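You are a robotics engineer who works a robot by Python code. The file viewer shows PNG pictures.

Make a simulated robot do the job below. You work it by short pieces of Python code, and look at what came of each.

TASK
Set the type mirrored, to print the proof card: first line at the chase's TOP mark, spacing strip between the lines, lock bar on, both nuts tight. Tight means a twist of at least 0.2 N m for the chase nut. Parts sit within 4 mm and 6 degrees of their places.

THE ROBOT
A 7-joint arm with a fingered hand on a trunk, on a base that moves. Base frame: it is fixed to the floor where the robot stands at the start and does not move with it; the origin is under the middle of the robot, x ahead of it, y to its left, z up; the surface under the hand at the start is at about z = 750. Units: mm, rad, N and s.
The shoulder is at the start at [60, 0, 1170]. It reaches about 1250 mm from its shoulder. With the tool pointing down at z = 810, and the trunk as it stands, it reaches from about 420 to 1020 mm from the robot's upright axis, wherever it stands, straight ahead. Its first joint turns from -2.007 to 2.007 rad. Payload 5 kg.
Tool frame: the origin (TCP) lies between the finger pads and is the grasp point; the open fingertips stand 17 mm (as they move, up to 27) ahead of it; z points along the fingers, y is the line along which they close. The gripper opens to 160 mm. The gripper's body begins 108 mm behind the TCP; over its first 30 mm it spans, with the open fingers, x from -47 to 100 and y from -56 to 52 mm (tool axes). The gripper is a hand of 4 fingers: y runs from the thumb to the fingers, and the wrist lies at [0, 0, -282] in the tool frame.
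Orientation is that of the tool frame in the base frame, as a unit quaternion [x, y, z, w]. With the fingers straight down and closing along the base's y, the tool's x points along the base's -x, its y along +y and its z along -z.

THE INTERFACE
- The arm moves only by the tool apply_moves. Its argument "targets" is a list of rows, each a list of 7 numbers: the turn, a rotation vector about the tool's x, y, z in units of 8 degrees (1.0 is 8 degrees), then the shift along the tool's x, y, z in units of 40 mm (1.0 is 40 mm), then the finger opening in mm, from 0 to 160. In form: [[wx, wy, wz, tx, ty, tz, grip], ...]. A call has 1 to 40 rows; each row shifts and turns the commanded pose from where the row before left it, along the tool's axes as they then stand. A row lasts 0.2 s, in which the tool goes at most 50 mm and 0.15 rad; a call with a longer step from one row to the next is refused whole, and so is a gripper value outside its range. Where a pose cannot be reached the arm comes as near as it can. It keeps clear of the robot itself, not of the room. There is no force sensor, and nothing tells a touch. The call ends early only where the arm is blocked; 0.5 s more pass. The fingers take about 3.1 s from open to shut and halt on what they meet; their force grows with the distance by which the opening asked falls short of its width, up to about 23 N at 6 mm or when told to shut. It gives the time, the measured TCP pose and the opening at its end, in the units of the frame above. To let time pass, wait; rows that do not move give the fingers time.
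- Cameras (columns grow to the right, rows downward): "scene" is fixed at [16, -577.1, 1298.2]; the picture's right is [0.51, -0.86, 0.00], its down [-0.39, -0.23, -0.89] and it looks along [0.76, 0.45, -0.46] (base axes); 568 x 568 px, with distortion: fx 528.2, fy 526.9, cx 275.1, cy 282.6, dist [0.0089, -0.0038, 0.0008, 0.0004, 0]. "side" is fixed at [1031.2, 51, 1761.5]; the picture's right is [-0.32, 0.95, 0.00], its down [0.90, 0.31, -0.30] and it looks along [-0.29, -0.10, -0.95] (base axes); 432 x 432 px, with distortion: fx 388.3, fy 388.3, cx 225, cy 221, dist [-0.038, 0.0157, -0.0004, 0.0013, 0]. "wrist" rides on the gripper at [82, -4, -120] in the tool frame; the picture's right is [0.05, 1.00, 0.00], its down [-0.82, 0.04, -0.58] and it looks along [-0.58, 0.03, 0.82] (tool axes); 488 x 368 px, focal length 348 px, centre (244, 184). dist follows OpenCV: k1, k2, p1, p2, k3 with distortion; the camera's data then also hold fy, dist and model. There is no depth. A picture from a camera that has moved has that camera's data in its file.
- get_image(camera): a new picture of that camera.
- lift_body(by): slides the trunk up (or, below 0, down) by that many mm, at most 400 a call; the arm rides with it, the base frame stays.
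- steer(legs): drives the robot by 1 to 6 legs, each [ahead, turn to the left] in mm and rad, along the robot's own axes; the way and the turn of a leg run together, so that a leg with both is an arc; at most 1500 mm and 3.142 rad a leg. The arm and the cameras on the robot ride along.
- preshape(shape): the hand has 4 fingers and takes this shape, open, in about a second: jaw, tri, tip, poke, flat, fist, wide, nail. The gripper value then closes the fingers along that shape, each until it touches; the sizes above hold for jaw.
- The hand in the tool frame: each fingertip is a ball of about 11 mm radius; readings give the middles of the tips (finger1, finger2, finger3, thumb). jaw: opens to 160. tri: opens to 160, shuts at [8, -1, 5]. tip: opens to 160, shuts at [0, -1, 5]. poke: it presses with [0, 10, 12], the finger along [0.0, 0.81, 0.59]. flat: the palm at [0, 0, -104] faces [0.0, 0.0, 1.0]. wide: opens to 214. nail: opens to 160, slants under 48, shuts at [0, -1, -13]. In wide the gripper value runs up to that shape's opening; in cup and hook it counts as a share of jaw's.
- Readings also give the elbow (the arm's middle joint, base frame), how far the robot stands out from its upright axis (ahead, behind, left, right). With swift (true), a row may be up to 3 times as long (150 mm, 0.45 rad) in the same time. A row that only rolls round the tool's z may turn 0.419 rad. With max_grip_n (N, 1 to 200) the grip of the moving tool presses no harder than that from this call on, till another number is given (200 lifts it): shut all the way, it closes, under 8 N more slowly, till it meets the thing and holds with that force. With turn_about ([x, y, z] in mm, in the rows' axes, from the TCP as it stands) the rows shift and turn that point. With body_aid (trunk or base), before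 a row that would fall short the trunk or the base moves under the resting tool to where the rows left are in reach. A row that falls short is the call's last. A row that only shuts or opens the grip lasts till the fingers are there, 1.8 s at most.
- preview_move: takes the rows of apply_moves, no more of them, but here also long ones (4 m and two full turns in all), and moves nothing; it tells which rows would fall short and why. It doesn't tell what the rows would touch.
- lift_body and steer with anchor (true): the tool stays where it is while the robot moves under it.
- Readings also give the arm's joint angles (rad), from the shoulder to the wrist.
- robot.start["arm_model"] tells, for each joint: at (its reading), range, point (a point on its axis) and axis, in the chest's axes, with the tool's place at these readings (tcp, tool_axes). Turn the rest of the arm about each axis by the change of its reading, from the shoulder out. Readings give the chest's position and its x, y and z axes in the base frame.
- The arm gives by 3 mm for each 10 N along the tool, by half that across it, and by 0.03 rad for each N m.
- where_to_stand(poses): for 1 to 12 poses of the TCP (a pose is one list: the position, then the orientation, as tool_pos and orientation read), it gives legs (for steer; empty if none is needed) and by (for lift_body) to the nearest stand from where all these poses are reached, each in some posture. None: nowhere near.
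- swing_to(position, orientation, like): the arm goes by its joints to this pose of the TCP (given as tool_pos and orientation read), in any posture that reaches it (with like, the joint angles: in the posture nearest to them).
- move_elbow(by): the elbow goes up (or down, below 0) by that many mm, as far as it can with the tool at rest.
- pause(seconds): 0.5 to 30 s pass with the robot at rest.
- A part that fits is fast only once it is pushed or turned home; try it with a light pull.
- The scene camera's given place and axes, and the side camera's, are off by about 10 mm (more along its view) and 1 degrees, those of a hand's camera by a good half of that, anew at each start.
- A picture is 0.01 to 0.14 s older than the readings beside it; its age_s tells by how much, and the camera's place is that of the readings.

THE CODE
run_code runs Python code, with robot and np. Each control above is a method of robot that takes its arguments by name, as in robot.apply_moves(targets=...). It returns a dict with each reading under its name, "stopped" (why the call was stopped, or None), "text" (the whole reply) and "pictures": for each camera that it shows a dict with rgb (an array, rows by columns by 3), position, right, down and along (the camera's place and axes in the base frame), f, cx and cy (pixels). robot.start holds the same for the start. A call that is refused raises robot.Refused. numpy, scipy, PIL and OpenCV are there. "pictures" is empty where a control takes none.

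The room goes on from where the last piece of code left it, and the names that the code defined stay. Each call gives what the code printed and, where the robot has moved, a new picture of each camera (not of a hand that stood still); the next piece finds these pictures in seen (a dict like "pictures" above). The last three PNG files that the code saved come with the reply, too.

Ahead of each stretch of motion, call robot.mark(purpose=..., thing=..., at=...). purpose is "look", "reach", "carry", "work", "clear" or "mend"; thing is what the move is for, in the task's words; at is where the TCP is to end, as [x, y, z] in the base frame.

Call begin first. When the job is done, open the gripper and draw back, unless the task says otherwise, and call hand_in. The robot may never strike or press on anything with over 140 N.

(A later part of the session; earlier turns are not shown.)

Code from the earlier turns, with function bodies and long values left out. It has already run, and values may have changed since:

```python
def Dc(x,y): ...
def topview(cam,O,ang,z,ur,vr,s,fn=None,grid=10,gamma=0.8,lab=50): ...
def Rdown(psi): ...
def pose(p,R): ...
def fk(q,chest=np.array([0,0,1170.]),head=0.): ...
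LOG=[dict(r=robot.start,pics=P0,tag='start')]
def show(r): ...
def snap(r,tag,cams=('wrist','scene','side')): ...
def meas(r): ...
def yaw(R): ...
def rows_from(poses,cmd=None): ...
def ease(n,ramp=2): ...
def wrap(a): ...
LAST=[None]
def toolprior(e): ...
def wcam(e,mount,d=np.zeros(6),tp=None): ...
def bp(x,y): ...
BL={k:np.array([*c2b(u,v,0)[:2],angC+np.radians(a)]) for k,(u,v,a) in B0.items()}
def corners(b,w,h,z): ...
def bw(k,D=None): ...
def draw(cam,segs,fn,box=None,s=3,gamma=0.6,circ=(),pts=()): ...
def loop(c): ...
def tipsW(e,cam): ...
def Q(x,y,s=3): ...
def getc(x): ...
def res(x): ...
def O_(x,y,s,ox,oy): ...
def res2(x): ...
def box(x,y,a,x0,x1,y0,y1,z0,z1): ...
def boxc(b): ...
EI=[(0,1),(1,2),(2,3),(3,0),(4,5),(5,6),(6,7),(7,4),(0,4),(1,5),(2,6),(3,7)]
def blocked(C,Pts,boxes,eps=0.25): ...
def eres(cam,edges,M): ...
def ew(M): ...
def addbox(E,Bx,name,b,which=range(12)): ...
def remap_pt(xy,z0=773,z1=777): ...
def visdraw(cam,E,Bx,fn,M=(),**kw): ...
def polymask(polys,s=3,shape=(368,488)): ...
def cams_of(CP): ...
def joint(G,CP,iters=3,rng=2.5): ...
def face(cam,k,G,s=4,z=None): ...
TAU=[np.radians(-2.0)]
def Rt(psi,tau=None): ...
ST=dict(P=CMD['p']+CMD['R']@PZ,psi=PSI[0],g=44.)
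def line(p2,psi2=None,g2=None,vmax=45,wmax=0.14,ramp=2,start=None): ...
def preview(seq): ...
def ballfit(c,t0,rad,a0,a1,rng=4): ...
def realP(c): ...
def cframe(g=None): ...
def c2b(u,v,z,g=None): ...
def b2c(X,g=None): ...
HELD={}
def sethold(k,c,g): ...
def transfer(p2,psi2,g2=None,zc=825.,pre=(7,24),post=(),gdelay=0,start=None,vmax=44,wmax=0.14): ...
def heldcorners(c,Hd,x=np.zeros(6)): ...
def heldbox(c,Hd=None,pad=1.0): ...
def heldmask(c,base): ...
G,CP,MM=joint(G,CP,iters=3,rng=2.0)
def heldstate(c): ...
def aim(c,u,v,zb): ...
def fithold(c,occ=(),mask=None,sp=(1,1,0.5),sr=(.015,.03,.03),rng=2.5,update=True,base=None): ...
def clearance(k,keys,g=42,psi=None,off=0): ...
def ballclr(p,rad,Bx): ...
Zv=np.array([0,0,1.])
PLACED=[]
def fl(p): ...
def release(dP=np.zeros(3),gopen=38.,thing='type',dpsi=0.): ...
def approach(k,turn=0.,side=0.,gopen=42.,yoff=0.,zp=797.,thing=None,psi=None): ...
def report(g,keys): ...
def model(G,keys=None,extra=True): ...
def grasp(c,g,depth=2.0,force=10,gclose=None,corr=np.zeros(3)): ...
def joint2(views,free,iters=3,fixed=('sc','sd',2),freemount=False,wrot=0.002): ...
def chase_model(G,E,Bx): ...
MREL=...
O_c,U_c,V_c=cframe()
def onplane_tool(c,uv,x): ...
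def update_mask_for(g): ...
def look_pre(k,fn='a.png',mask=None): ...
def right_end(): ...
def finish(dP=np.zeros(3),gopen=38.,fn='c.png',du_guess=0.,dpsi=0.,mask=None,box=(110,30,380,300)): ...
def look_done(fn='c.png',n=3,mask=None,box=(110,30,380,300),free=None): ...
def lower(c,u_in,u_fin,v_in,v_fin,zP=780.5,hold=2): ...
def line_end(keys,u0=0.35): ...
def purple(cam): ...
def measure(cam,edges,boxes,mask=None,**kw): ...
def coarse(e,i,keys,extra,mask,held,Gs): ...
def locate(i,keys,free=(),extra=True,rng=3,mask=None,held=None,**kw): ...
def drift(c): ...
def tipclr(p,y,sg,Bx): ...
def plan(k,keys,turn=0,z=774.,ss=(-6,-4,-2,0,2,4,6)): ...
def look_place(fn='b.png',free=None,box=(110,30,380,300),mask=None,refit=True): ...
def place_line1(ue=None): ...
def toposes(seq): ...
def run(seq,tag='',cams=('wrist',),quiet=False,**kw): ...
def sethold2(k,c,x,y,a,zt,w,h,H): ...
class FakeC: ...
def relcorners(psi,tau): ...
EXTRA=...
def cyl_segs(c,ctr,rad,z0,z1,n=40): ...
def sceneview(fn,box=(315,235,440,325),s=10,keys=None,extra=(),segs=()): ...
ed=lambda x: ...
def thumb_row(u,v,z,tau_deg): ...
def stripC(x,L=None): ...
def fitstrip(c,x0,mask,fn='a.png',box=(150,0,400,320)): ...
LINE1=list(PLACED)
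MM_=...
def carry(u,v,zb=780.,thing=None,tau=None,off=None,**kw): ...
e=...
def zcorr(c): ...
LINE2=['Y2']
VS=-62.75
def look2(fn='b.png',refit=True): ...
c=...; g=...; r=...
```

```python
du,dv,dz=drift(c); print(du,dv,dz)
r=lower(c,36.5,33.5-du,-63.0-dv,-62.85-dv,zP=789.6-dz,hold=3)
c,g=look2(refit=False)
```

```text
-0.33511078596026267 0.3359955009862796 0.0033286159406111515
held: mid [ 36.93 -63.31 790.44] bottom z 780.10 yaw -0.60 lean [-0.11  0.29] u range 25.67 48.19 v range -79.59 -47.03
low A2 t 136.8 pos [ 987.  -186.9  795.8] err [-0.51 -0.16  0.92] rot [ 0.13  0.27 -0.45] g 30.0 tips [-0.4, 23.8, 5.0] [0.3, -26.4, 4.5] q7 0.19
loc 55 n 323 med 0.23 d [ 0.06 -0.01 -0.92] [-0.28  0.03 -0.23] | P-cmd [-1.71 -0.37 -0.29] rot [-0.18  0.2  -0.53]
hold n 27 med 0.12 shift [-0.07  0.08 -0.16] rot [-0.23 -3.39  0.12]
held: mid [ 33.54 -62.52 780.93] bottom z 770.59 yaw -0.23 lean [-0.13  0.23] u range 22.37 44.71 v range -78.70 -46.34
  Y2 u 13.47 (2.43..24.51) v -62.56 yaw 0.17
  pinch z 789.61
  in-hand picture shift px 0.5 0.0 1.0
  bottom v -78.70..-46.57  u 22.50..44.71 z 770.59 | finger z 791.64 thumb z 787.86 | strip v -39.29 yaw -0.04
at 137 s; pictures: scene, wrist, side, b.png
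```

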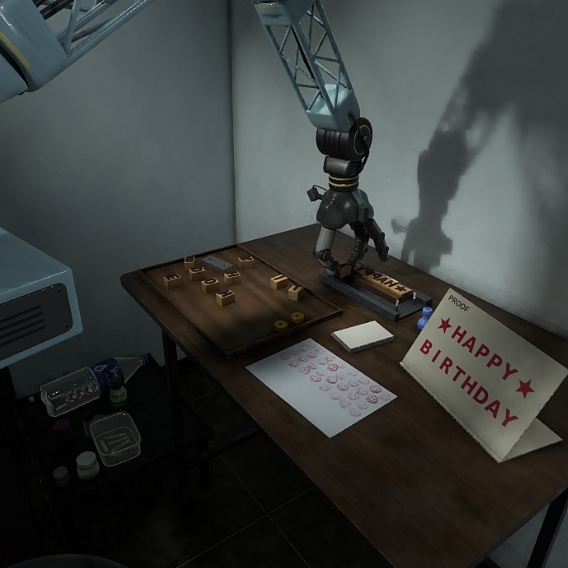

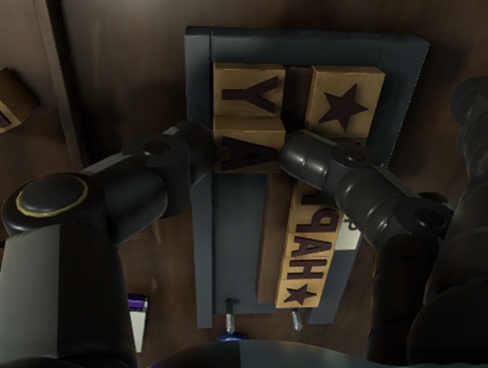

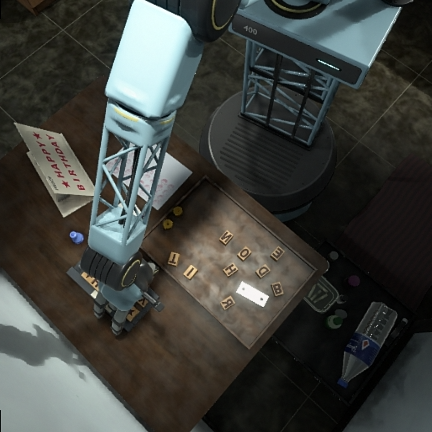

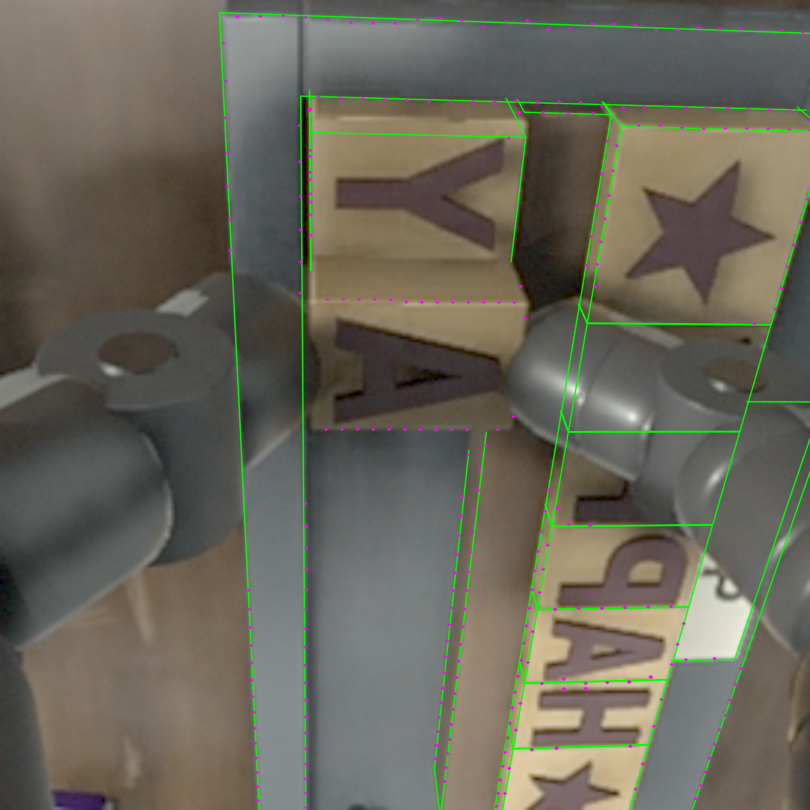

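```python
G['Y2x'],G['Y2y']=c2b(11.45,-62.6,0)[:2]; G['Y2a']=G['ca']+np.pi/2
def look_done(fn='c.png',n=3,mask=None,box=(110,30,380,300),free=None):
    i=len(LOG)-1; free=free or [k for k in PLACED[-n:] if k not in LINE1]; ex=[e for e in('strip','bar') if e not in EXTRA]
    c,g=locate(i,PLACED,[free[-1]+q for q in 'xya'],soft=[k+q for k in free for q in 'xya'],extra=ex,mask=MREL if mask is None else mask,rng=3.5); report(g,free)
    for k in free:
        for z in 'xya': G[k+z]=g[k+z]
    E,Bx=model(g,PLACED,ex); visdraw(c,E,Bx,fn,LOG[i]['M'],gamma=0.5,box=box,s=3.5); return c,g
c,g=finish(gopen=37.); LINE2.append('A2'); sceneview('b.png')
```

```text
release t 138.1 pos [ 987.1 -186.8  795.9] err [-0.41 -0.06  1.02] rot [ 0.13  0.27 -0.45] g 36.5 tips [0.7, 28.2, 6.7] [-0.2, -30.5, 4.4] q7 0.19
loc 56 n 326 med 0.27 d [ 0.28 -0.03 -0.7 ] [-0.15  0.25 -0.19] | P-cmd [-1.48 -0.31 -0.01] rot [-0.05  0.42 -0.49]
  Y2 u 11.35 (0.31..22.39) v -62.60 yaw 0.77
  A2 u 34.85 (23.81..45.89) v -63.21 yaw 2.06
at 138 s; pictures: scene, wrist, side, c.png, b.png
```

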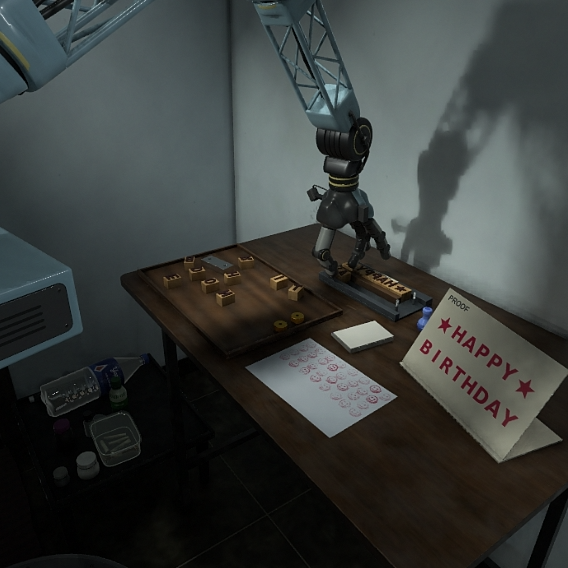

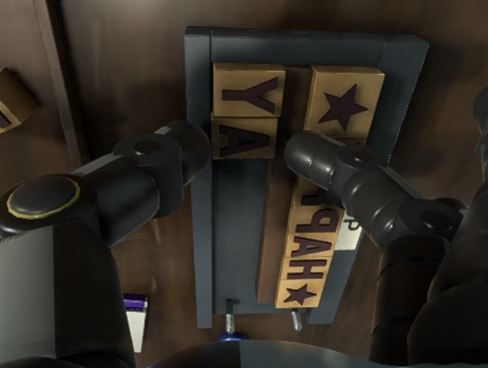

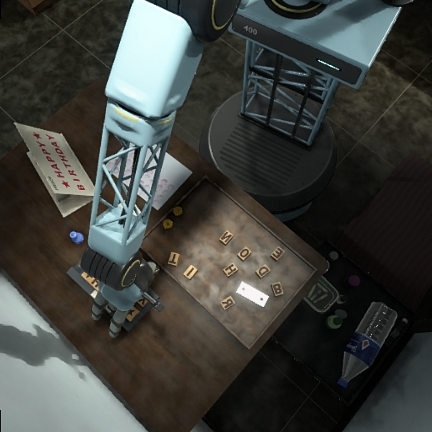

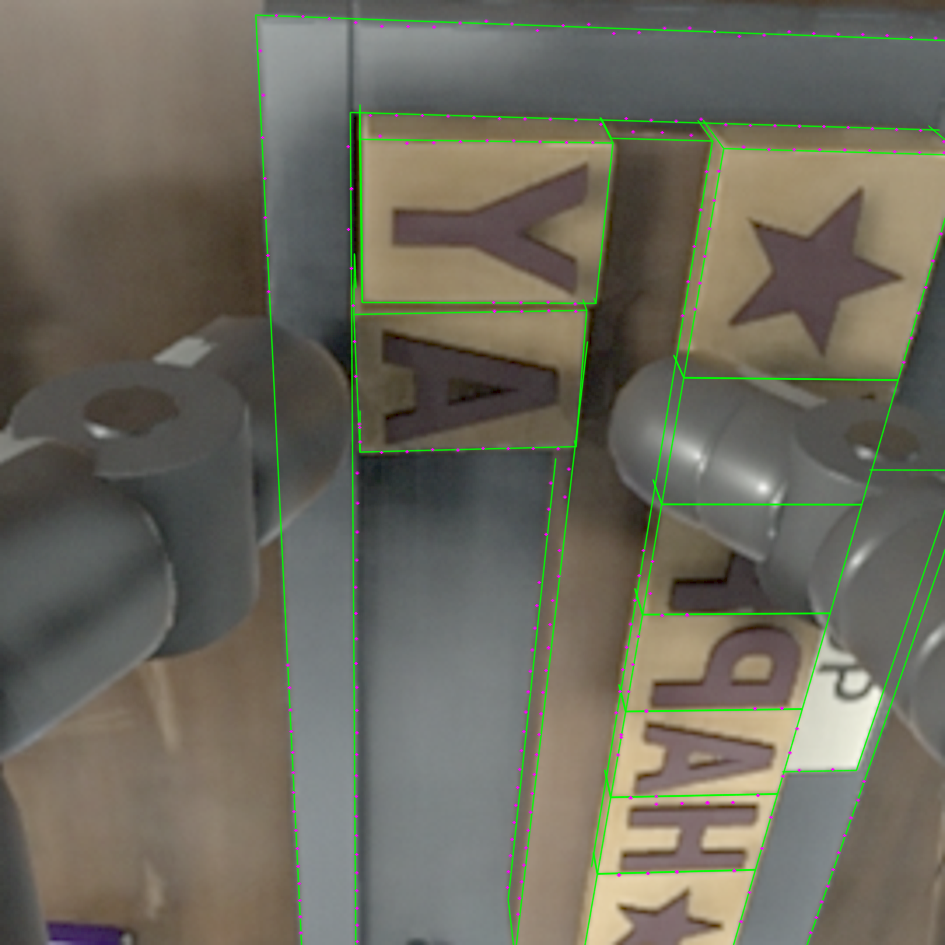

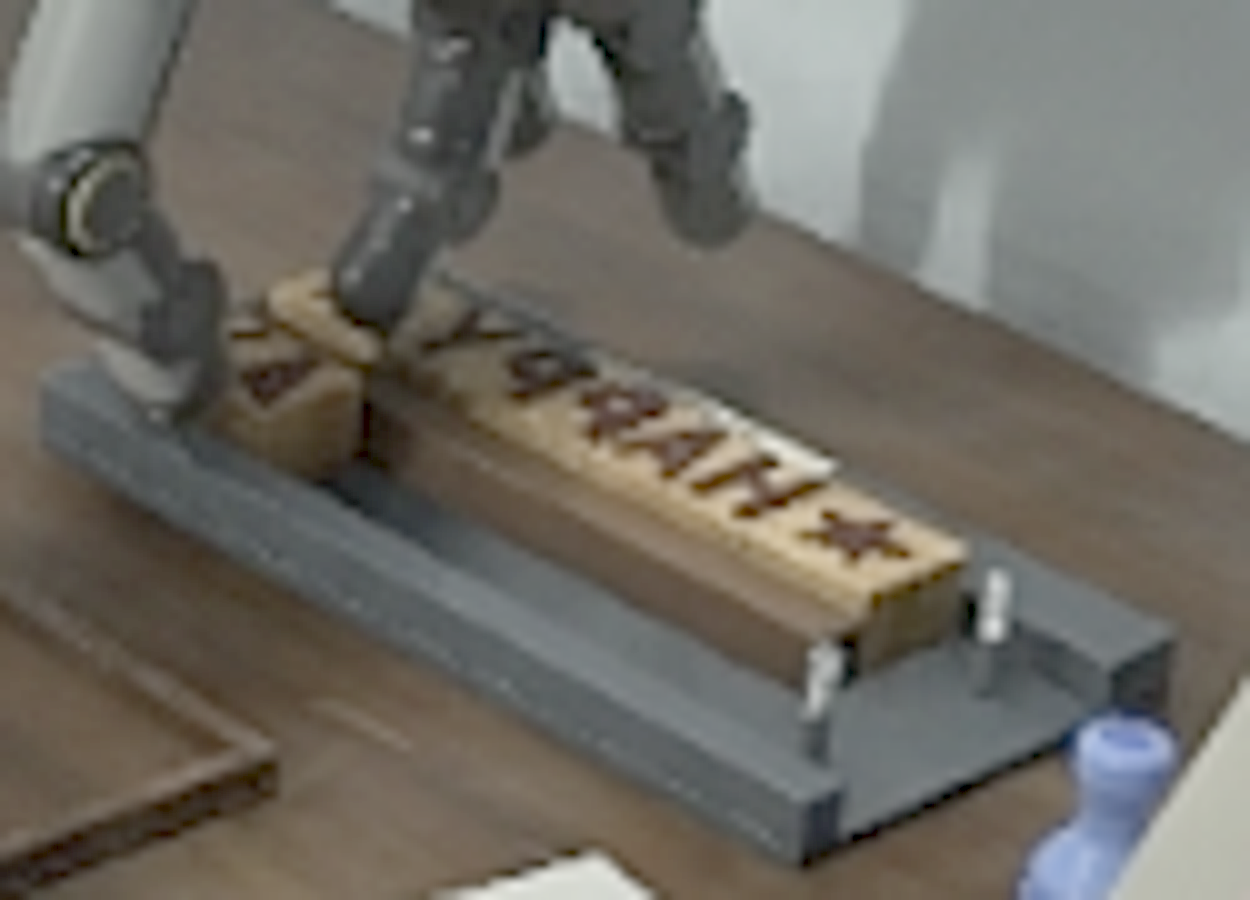

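```python
import inspect
left=[q for q in BL if q not in PLACED]; print(left)
for k in ['D','H1','T','R','I','B']:
    print(k, round(G[k+'x'],1), round(G[k+'y'],1), round(np.degrees(G[k+'a']),1))
    for o in plan(k,left,0,ss=(-9,-6,-4,-2,0,2,4,6,9)): print('   ',o)
print(LAST[0]['joint angles'])
```

```text
['R', 'I', 'T', 'H1', 'B', 'D', 'O', 'N', 'E']
D 831.8 96.2 145.6
    (-9, [3.25, 3.2, 3.5, 3.5])
    (-6, [2.25, 2.2, 4.25, 4.0])
    (-4, [2.0, 1.9, 4.5, 4.5])
    (-2, [1.75, 1.8, 5.0, 4.8])
    (0, [1.5, 1.5, 5.0, 5.0])
    (2, [1.5, 1.4, 5.0, 5.0])
    (4, [1.25, 1.2, 5.0, 5.0])
    (6, [1.25, 1.0, 5.0, 5.0])
    (9, [1.0, 0.8, 5.0, 5.0])
H1 854.7 16.1 144.0
    (-9, [2.0, 2.0, 5.0, 5.0])
    (-6, [0.75, 0.7, 5.0, 5.0])
    (-4, [0.25, -0.0, 5.0, 5.0])
    (-2, [0.25, -0.7, 5.0, 5.0])
    (0, [0.25, -1.0, 5.0, 5.0])
    (2, [0.25, -1.2, 5.0, 5.0])
    (4, [0.25, -1.4, 5.0, 5.0])
    (6, [0.25, -1.7, 5.0, 5.0])
    (9, [0.25, -2.2, 5.0, 5.0])
T 872.5 -136.1 3.8
    (-9, [5.0, 5.0, 5.0, 5.0])
    (-6, [5.0, 5.0, 5.0, 5.0])
    (-4, [5.0, 5.0, 5.0, 5.0])
    (-2, [5.0, 5.0, 5.0, 5.0])
    (0, [5.0, 5.0, 5.0, 5.0])
    (2, [5.0, 5.0, 5.0, 5.0])
    (4, [5.0, 5.0, 5.0, 5.0])
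    (6, [5.0, 5.0, 5.0, 5.0])
    (9, [5.0, 5.0, 5.0, 5.0])
R 937.3 34.7 140.4
    (-9, [2.5, 2.5, 5.0, 5.0])
    (-6, [2.0, 1.9, 5.0, 5.0])
    (-4, [1.5, 1.5, 5.0, 5.0])
    (-2, [1.0, 1.0, 5.0, 5.0])
    (0, [0.75, 0.5, 5.0, 5.0])
    (2, [0.25, 0.1, 5.0, 5.0])
    (4, [0.25, -0.7, 5.0, 5.0])
    (6, [0.25, -1.4, 5.0, 5.0])
    (9, [0.25, -2.5, 5.0, 5.0])
I 893.2 -80.1 -20.8
    (-9, [5.0, 5.0, 5.0, 5.0])
    (-6, [5.0, 5.0, 5.0, 5.0])
    (-4, [5.0, 5.0, 5.0, 5.0])
    (-2, [5.0, 5.0, 5.0, 5.0])
    (0, [5.0, 5.0, 5.0, 5.0])
    (2, [5.0, 5.0, 5.0, 5.0])
    (4, [5.0, 5.0, 5.0, 5.0])
    (6, [5.0, 5.0, 5.0, 5.0])
    (9, [5.0, 5.0, 5.0, 5.0])
B 864.4 144.0 35.2
    (-9, [5.0, 5.0, 1.0, 1.0])
    (-6, [5.0, 5.0, 1.5, 1.5])
    (-4, [5.0, 5.0, 2.0, 1.9])
    (-2, [5.0, 5.0, 2.25, 2.2])
    (0, [5.0, 5.0, 2.75, 2.6])
    (2, [5.0, 5.0, 3.0, 3.0])
    (4, [5.0, 5.0, 3.25, 3.2])
    (6, [5.0, 5.0, 3.75, 3.8])
    (9, [5.0, 5.0, 4.75, 4.7])
[-0.005, 0.962, -0.019, 1.539, 0.0, 0.56, 0.19]
at 138 s; pictures: none, as the robot has not moved
```

```python
r=approach('D',side=-6.,gopen=38.,yoff=-1.0); c,g=look_pre('D',mask=MREL); print(r['joint angles'])
```

```text
pre D t 143.8 pos [836.7 101.6 801.3] err [-0.51  2.15  0.12] rot [-0.2   0.24 -0.06] g 39.2 tips [-0.1, 28.9, 5.2] [-0.5, -31.6, 4.0] q7 -1.703
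loc 57 n 162 med 0.15 d [-0.1   0.69  1.24] [-0.03 -0.05 -0.05] | P-cmd [-0.8   2.12  1.93] rot [-0.16  0.08 -0.1 ]
  moved by [-0.21, -0.26] 0.36
[0.122, 0.956, 0.665, 1.873, -0.813, 0.679, -1.703]
at 144 s; pictures: scene, wrist, side, a.png
```

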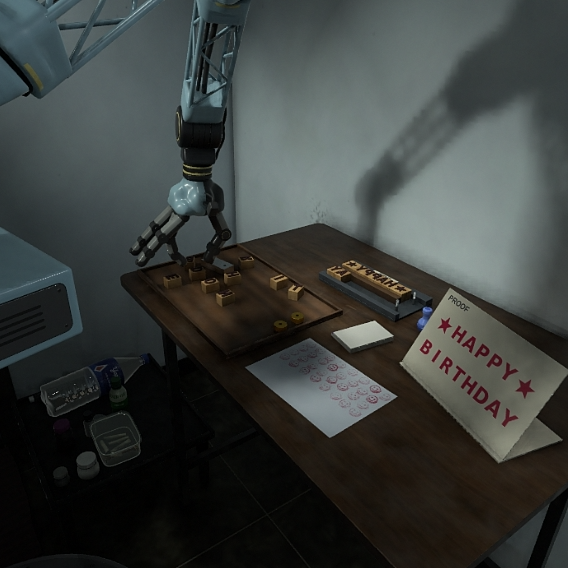

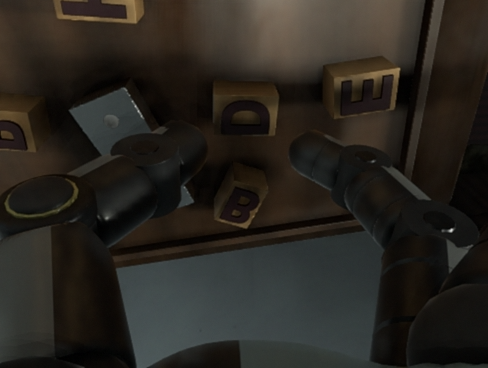

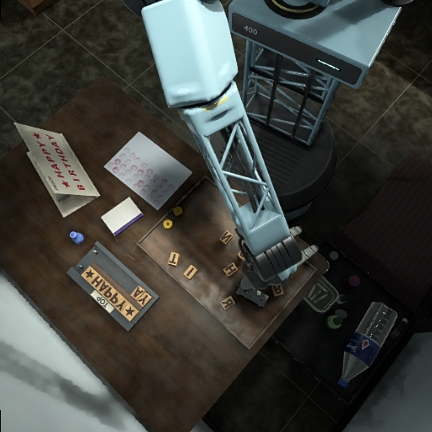

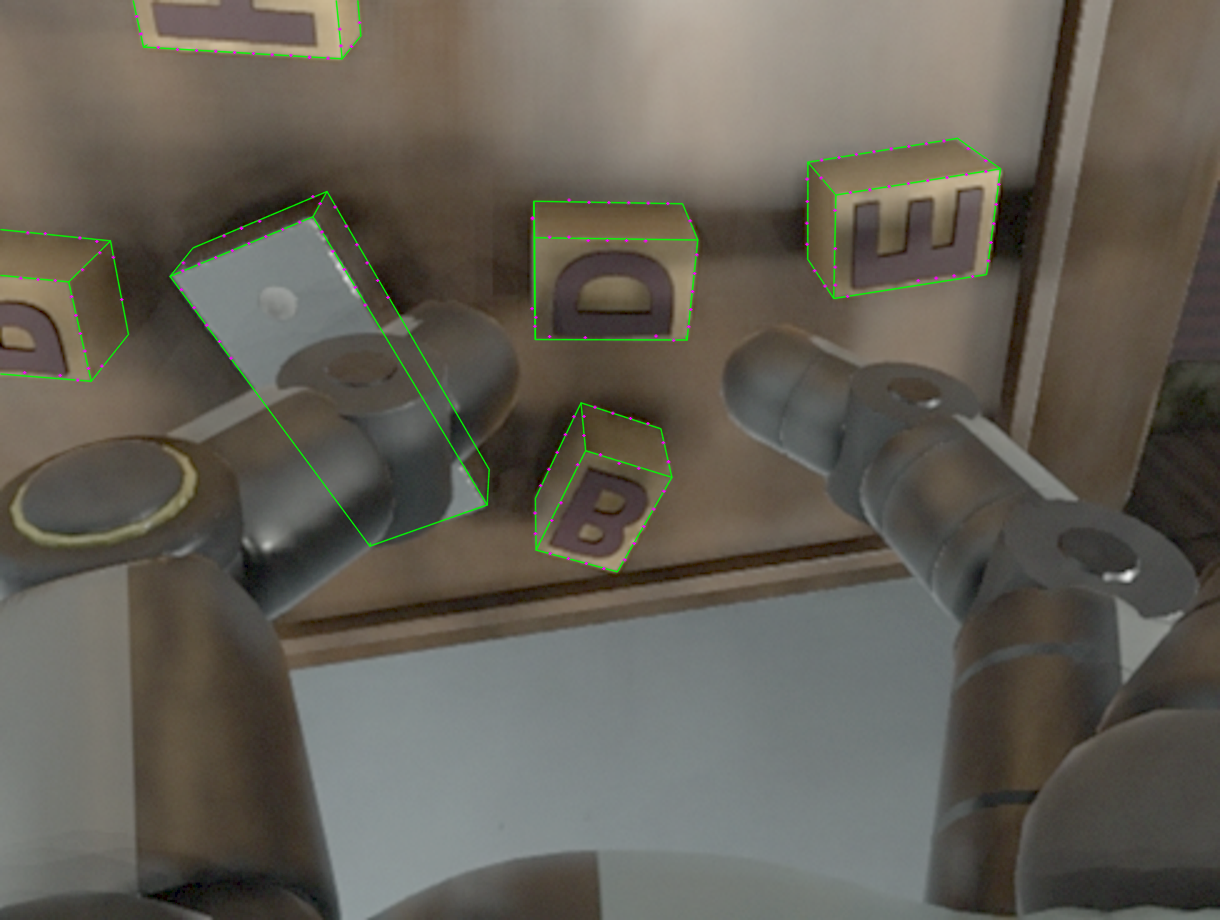

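```python
r,c,g=grasp(c,g,depth=2.0,corr=zcorr(c)+np.array([0,0.4,0])); print(r['grip_width'], r['fingertips'])
```

```text
grip D t 146.1 pos [836.9  99.  778.7] err [-0.07  0.6   1.49] rot [-0.19  0.23 -0.18] g 29.7 tips [-0.5, 24.3, 6.2] [-0.1, -26.7, 3.4] q7 -1.7
loc 58 n 178 med 0.25 d [-0.03  0.04  1.17] [-0.08  0.05 -0.02] | P-cmd [-0.43  0.36  2.53] rot [-0.24  0.17 -0.16]
  pushed by [1.68, -1.24] -1.75  depth 0.93
in hand: top centre [5.17 0.07 4.1 ]
29.7 [[29.9, 112.2, -4.3], [-0.5, 24.3, 6.2], [-29.9, 111.2, -3.5], [-0.1, -26.7, 3.4]]
at 146 s; pictures: scene, wrist, side
```

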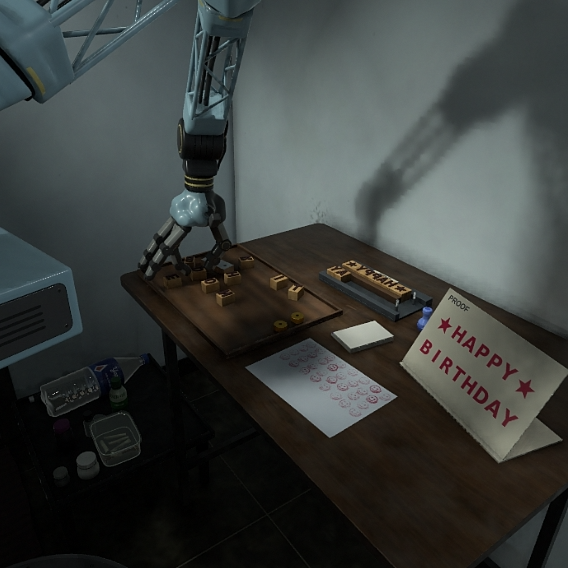

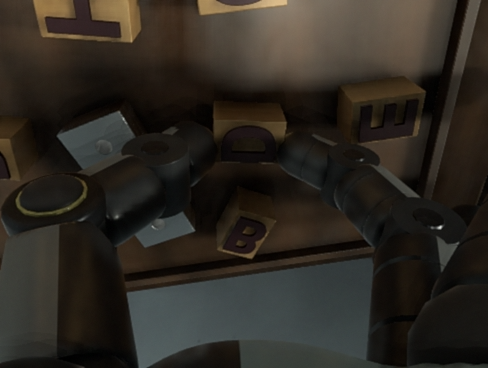

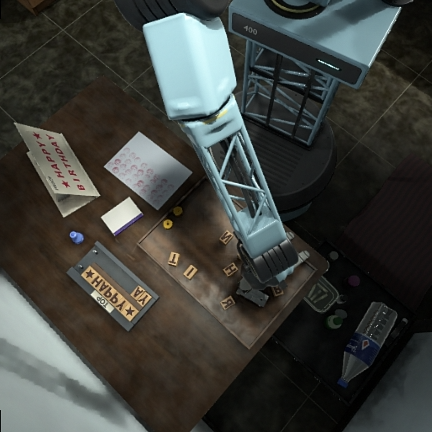

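```python
r=carry(45.9+12.5,VS-0.5,zb=780.); print(r['grip_width'],r['joint angles']); c,g=look2()
```

```text
hover D t 151.6 pos [ 975.9 -214.9  804.8] err [-0.63 -0.43 -0.16] rot [-0.32  0.03 -0.07] g 29.6 tips [-0.5, 24.3, 6.2] [-0.1, -26.7, 3.4] q7 0.117
29.6 [0.028, 0.939, -0.026, 1.562, 0.007, 0.555, 0.117]
loc 59 n 298 med 0.15 d [ 0.13 -0.68 -0.26] [-0.26  0.16 -0.1 ] | P-cmd [-1.41 -1.05 -0.01] rot [-0.53  0.21 -0.15]
hold n 38 med 0.12 shift [-1.06  0.48  2.98] rot [ 0.22 -0.07 -0.09]
held: mid [ 60.44 -61.18 787.56] bottom z 777.22 yaw -0.06 lean [-0.34  0.08] u range 49.21 71.66 v range -77.25 -45.11
  A2 u 35.13 (24.09..46.17) v -63.15 yaw 1.94
  pinch z 799.97
  bottom v -77.25..-45.18  u 49.55..71.66 z 777.22 | finger z 800.89 thumb z 799.24 | strip v -39.23 yaw -0.04
at 152 s; pictures: scene, wrist, side, b.png
```

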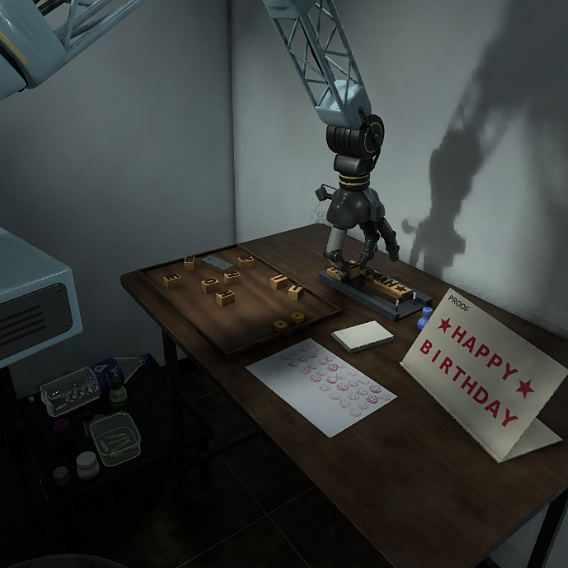

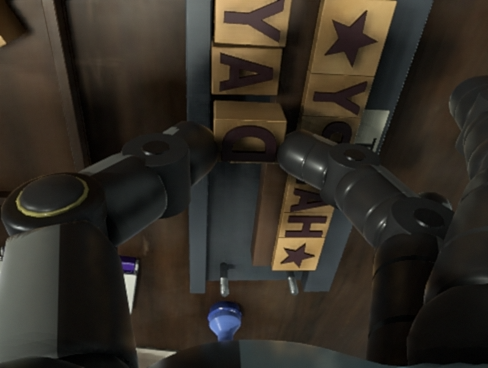

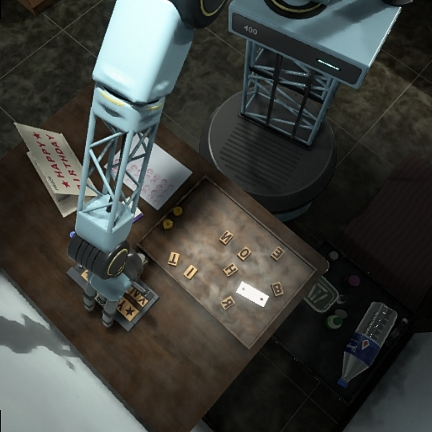

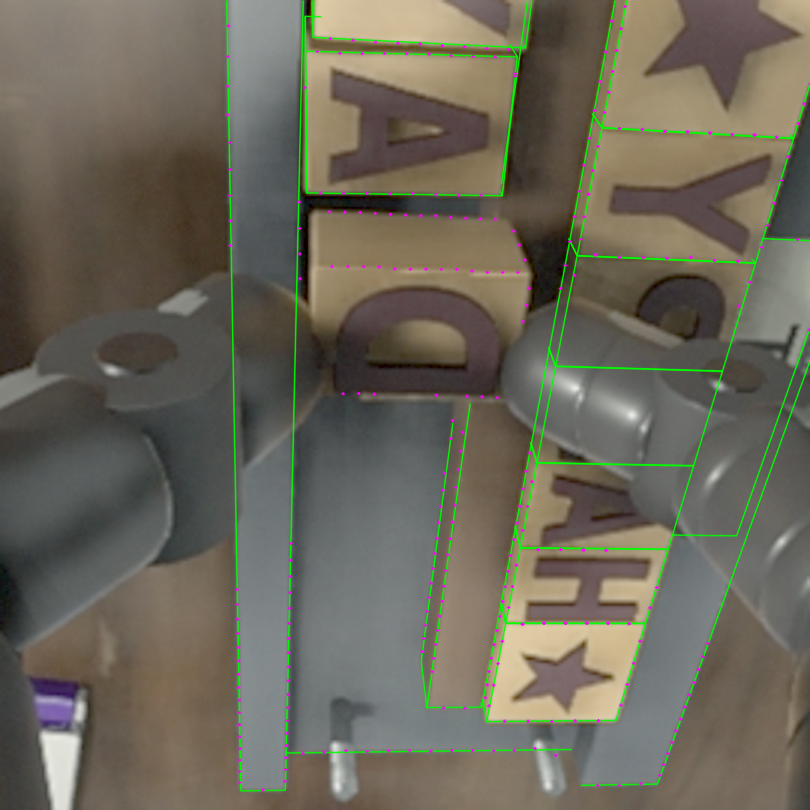

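```python
from PIL import Image
import cv2
print(LOG[-1].keys())
def crop(i,box=(190,80,310,185),s=6,gm=0.5):
    im=LOG[i]['wrist']['rgb'] if 'wrist' in LOG[i] else LOG[i]['rgb']
    a=im[box[1]:box[3],box[0]:box[2]].astype(np.float32)/255
    a=cv2.resize(a,None,fx=s,fy=s,interpolation=cv2.INTER_CUBIC)
    return (np.clip(a,0,1)**gm*255).astype(np.uint8)
try:
    Image.fromarray(np.hstack([crop(-2),crop(-1)])).save('d.png')
except Exception as e: print(e, {k:type(v) for k,v in LOG[-1].items()})
```

```text
dict_keys(['r', 'pics', 'tag', 'cmd', 'cam0', 'd', 'cam', 'M', 'G'])
'rgb' {'r': <class 'dict'>, 'pics': <class 'dict'>, 'tag': <class 'str'>, 'cmd': <class 'tuple'>, 'cam0': <class 'Cam'>, 'd': <class 'numpy.ndarray'>, 'cam': <class 'Cam'>, 'M': <class 'list'>, 'G': <class 'dict'>}
at 152 s; pictures: none, as the robot has not moved
```

```python
def crop(i,box=(190,80,310,185),s=6,gm=0.5):
    im=LOG[i]['pics']['wrist']['rgb']
    a=im[box[1]:box[3],box[0]:box[2]].astype(np.float32)/255
    a=cv2.resize(a,None,fx=s,fy=s,interpolation=cv2.INTER_CUBIC)
    return (np.clip(a,0,1)**gm*255).astype(np.uint8)
Image.fromarray(np.hstack([crop(-2),crop(-1)])).save('d.png')
print(HELD['t'],HELD['0']['t'])
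```

```text
[4.11 0.55 7.08] [5.17 0.07 4.1 ]
at 152 s; pictures: d.png
```

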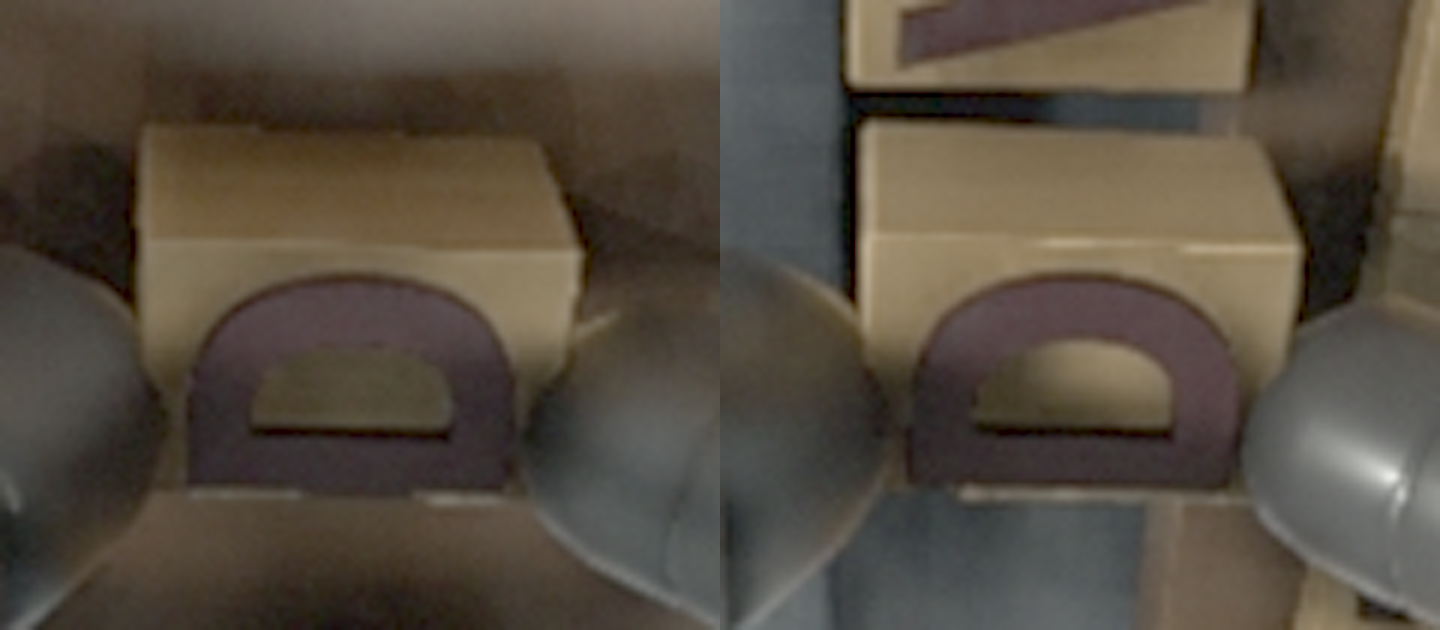

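```python
def drawheld(i,Hd,box=(190,80,310,185),s=6,gm=.5,col=(0,255,0),img=None):
    c=LOG[i]['cam']; im=crop(i,box,s,gm).copy() if img is None else img
    C=heldcorners(c,Hd); P=c.proj(C) if hasattr(c,'proj') else None
    for a,b in EI:
        p=((P[a][:2]+0.5-box[:2])*s); q=((P[b][:2]+0.5-box[:2])*s)
        cv2.line(im,tuple(int(round(z)) for z in p),tuple(int(round(z)) for z in q),col,1)
    return im
print([m for m in dir(LOG[-1]['cam']) if not m.startswith('_')])
a=drawheld(-2,HELD['0']); a=drawheld(-2,HELD,col=(255,0,0),img=a)
b=drawheld(-1,HELD['0']); b=drawheld(-1,HELD,col=(255,0,0),img=b)
Image.fromarray(np.hstack([a,b])).save('d.png')
print(HELD['w'],HELD['h'],HELD['H'])
```

```text
['C', 'K', 'R', 'adj', 'd', 'onz', 'proj', 'ray', 'rgb', 'tool']
22.08006812360752 32.04580265523926 20.68190236710234
at 152 s; pictures: d.png
```

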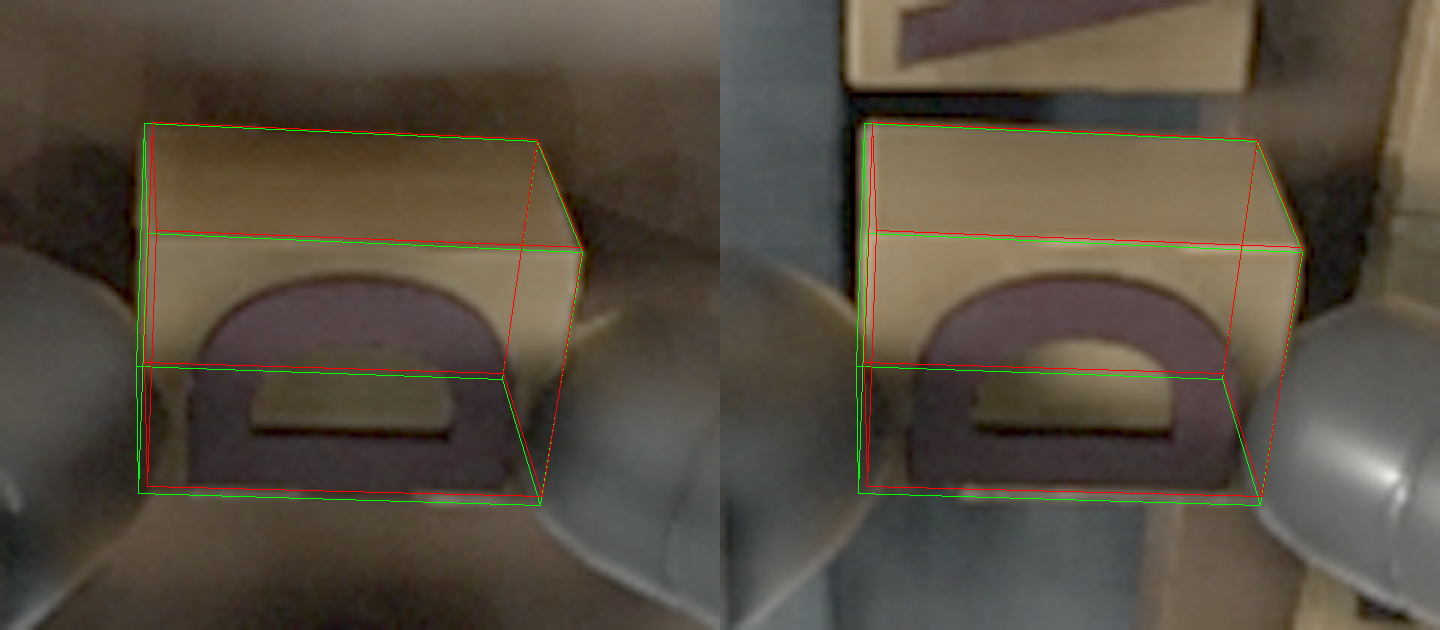

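```python
HELD['t']=HELD['0']['t'].copy()+np.array([0.1,-0.05,0]); HELD['R']=HELD['0']['R'].copy()
c=LOG[-1]['cam']; heldstate(c); du,dv,dz=drift(c); print(du,dv,dz)
NOM=lambda k:0.4+22.1*k+11.05
r=lower(c,46.2+12.5,NOM(2)-du,-63.0-dv,-62.85-dv,zP=789.6-dz,hold=3); c,g=look2(refit=False)
```

```text
held: mid [ 59.26 -61.96 790.47] bottom z 780.13 yaw -0.15 lean [-0.31 -0.  ] u range 48.02 70.49 v range -78.01 -45.90
-0.4803517379943108 -0.4890392123967218 -0.2010561666663966
held: mid [ 59.26 -61.96 790.47] bottom z 780.13 yaw -0.15 lean [-0.31 -0.  ] u range 48.02 70.49 v range -78.01 -45.90
low D t 153.4 pos [ 975.1 -210.2  795.6] err [-2.23  1.23  0.81] rot [-0.04  0.23 -0.27] g 29.6 tips [-0.5, 24.3, 6.2] [-0.1, -26.7, 3.4] q7 0.119
loc 60 n 304 med 0.19 d [-0.08  0.03  1.26] [-0.13  0.18 -0.03] | P-cmd [-2.41  0.62  1.98] rot [-0.19  0.38 -0.22]
hold n 26 med 0.17 shift [0.21 0.18 0.07] rot [ 1.02 -0.93  0.14]
held: mid [ 54.92 -63.97 782.32] bottom z 771.98 yaw -0.07 lean [-0.22  0.1 ] u range 43.75 66.09 v range -80.06 -47.89
  A2 u 33.69 (22.65..44.73) v -63.47 yaw 1.81
  pinch z 791.79
  in-hand picture shift px 0.0 0.0 0.97
  bottom v -80.06..-47.99  u 43.97..66.09 z 771.98 | finger z 792.59 thumb z 791.19 | strip v -39.21 yaw -0.04
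at 153 s; pictures: scene, wrist, side, b.png
```

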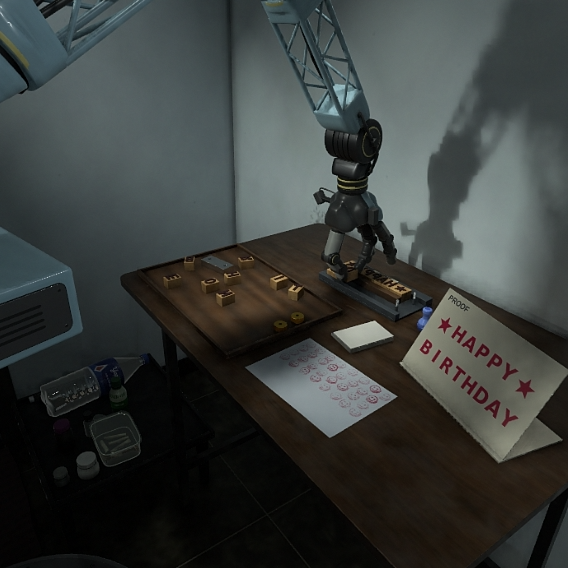

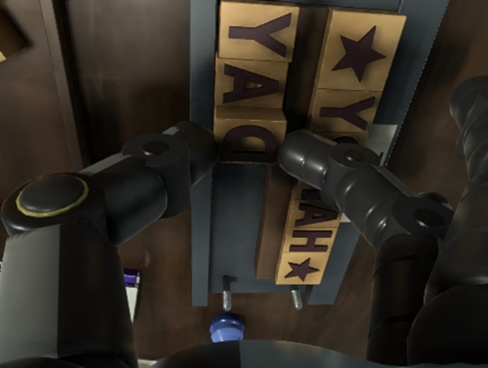

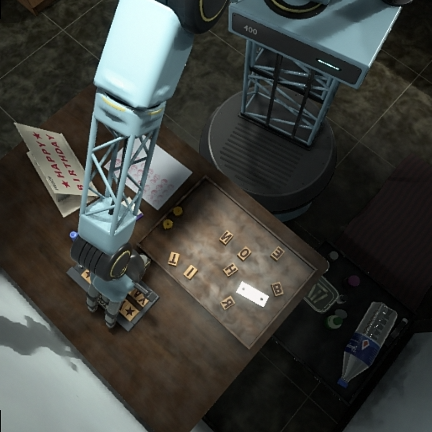

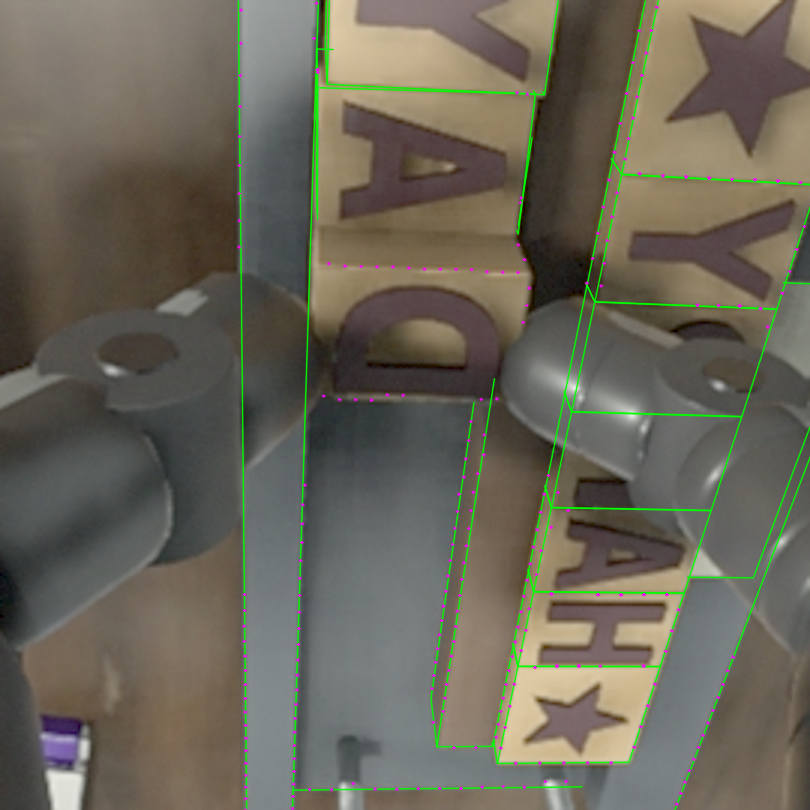

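```python
P=ST['P']+0.3*U_c+1.1*V_c-2.0*Zv
r=run([(P,ST['psi'],ST['g'])]*3,'low D'); c,g=look2(refit=False)
```

```text
low D t 154.0 pos [ 976.3 -211.2  795.3] err [-1.94  0.92  2.51] rot [-0.01  0.39 -0.21] g 29.6 tips [-0.5, 24.3, 6.2] [-0.1, -26.7, 3.4] q7 0.117
loc 61 n 296 med 0.16 d [ 0.16  0.19 -0.39] [-0.14  0.18 -0.08] | P-cmd [-2.02  0.48  1.41] rot [-0.19  0.42 -0.23]
hold n 29 med 0.14 shift [0.24 0.01 0.33] rot [0.94 1.42 0.53]
held: mid [ 55.21 -62.46 779.75] bottom z 769.41 yaw -0.08 lean [-0.23  0.11] u range 44.03 66.38 v range -78.55 -46.36
  A2 u 34.00 (22.96..45.04) v -63.67 yaw 3.30
  pinch z 789.22
  in-hand picture shift px -0.25 0.0 0.99
  bottom v -78.55..-46.48  u 44.26..66.38 z 769.41 | finger z 790.01 thumb z 788.64 | strip v -39.16 yaw -0.03
at 154 s; pictures: scene, wrist, side, b.png
```

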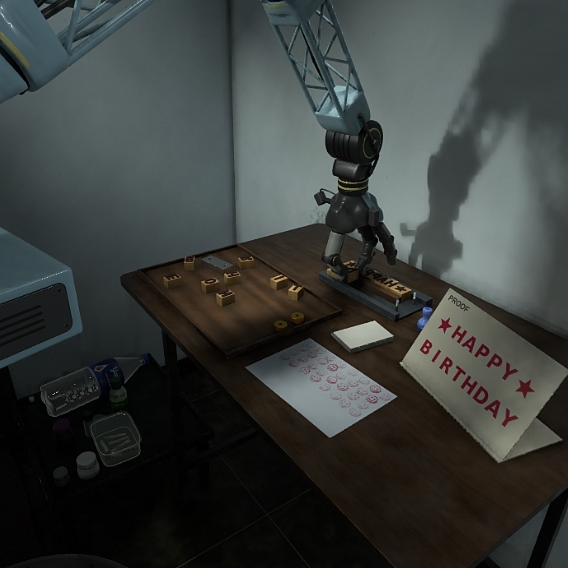

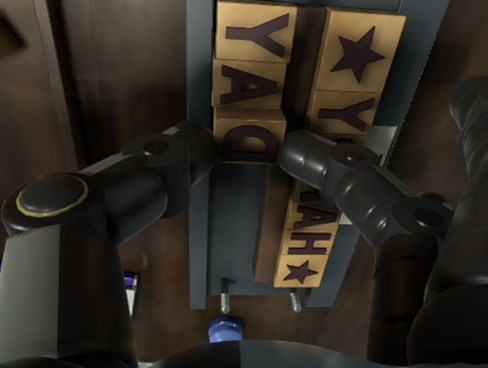

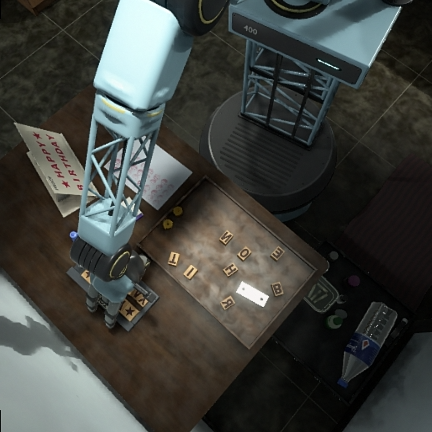

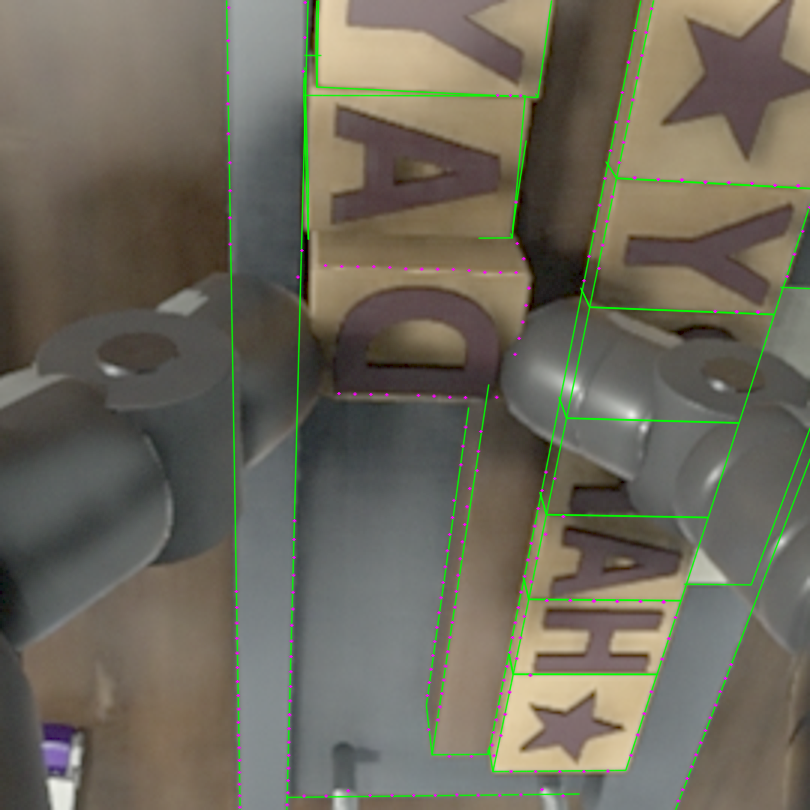

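```python
def setnom(k,j,v=None):
    v=b2c(np.array([G[k+'x'],G[k+'y'],0]))[1] if v is None else v
    G[k+'x'],G[k+'y']=c2b(NOM(j),v,0)[:2]; G[k+'a']=G['ca']+np.pi/2
setnom('A2',1,-63.2)
c,g=finish(gopen=37.); LINE2.append('D')
```

```text
release t 155.5 pos [ 976.5 -211.   795.1] err [-1.74  1.12  2.31] rot [-0.04  0.23 -0.2 ] g 36.1 tips [-0.2, 28.1, 6.2] [0.4, -31.3, 3.9] q7 0.117
loc 62 n 306 med 0.25 d [ 0.3   0.24 -0.28] [ 0.    0.37 -0.  ] | P-cmd [-1.72  0.65  1.38] rot [-0.05  0.54 -0.14]
  Y2 u 11.49 (0.45..22.53) v -62.60 yaw -0.55
  A2 u 33.38 (22.34..44.42) v -63.20 yaw -0.07
  D u 55.09 (44.05..66.13) v -62.40 yaw -0.08
at 156 s; pictures: scene, wrist, side, c.png
```

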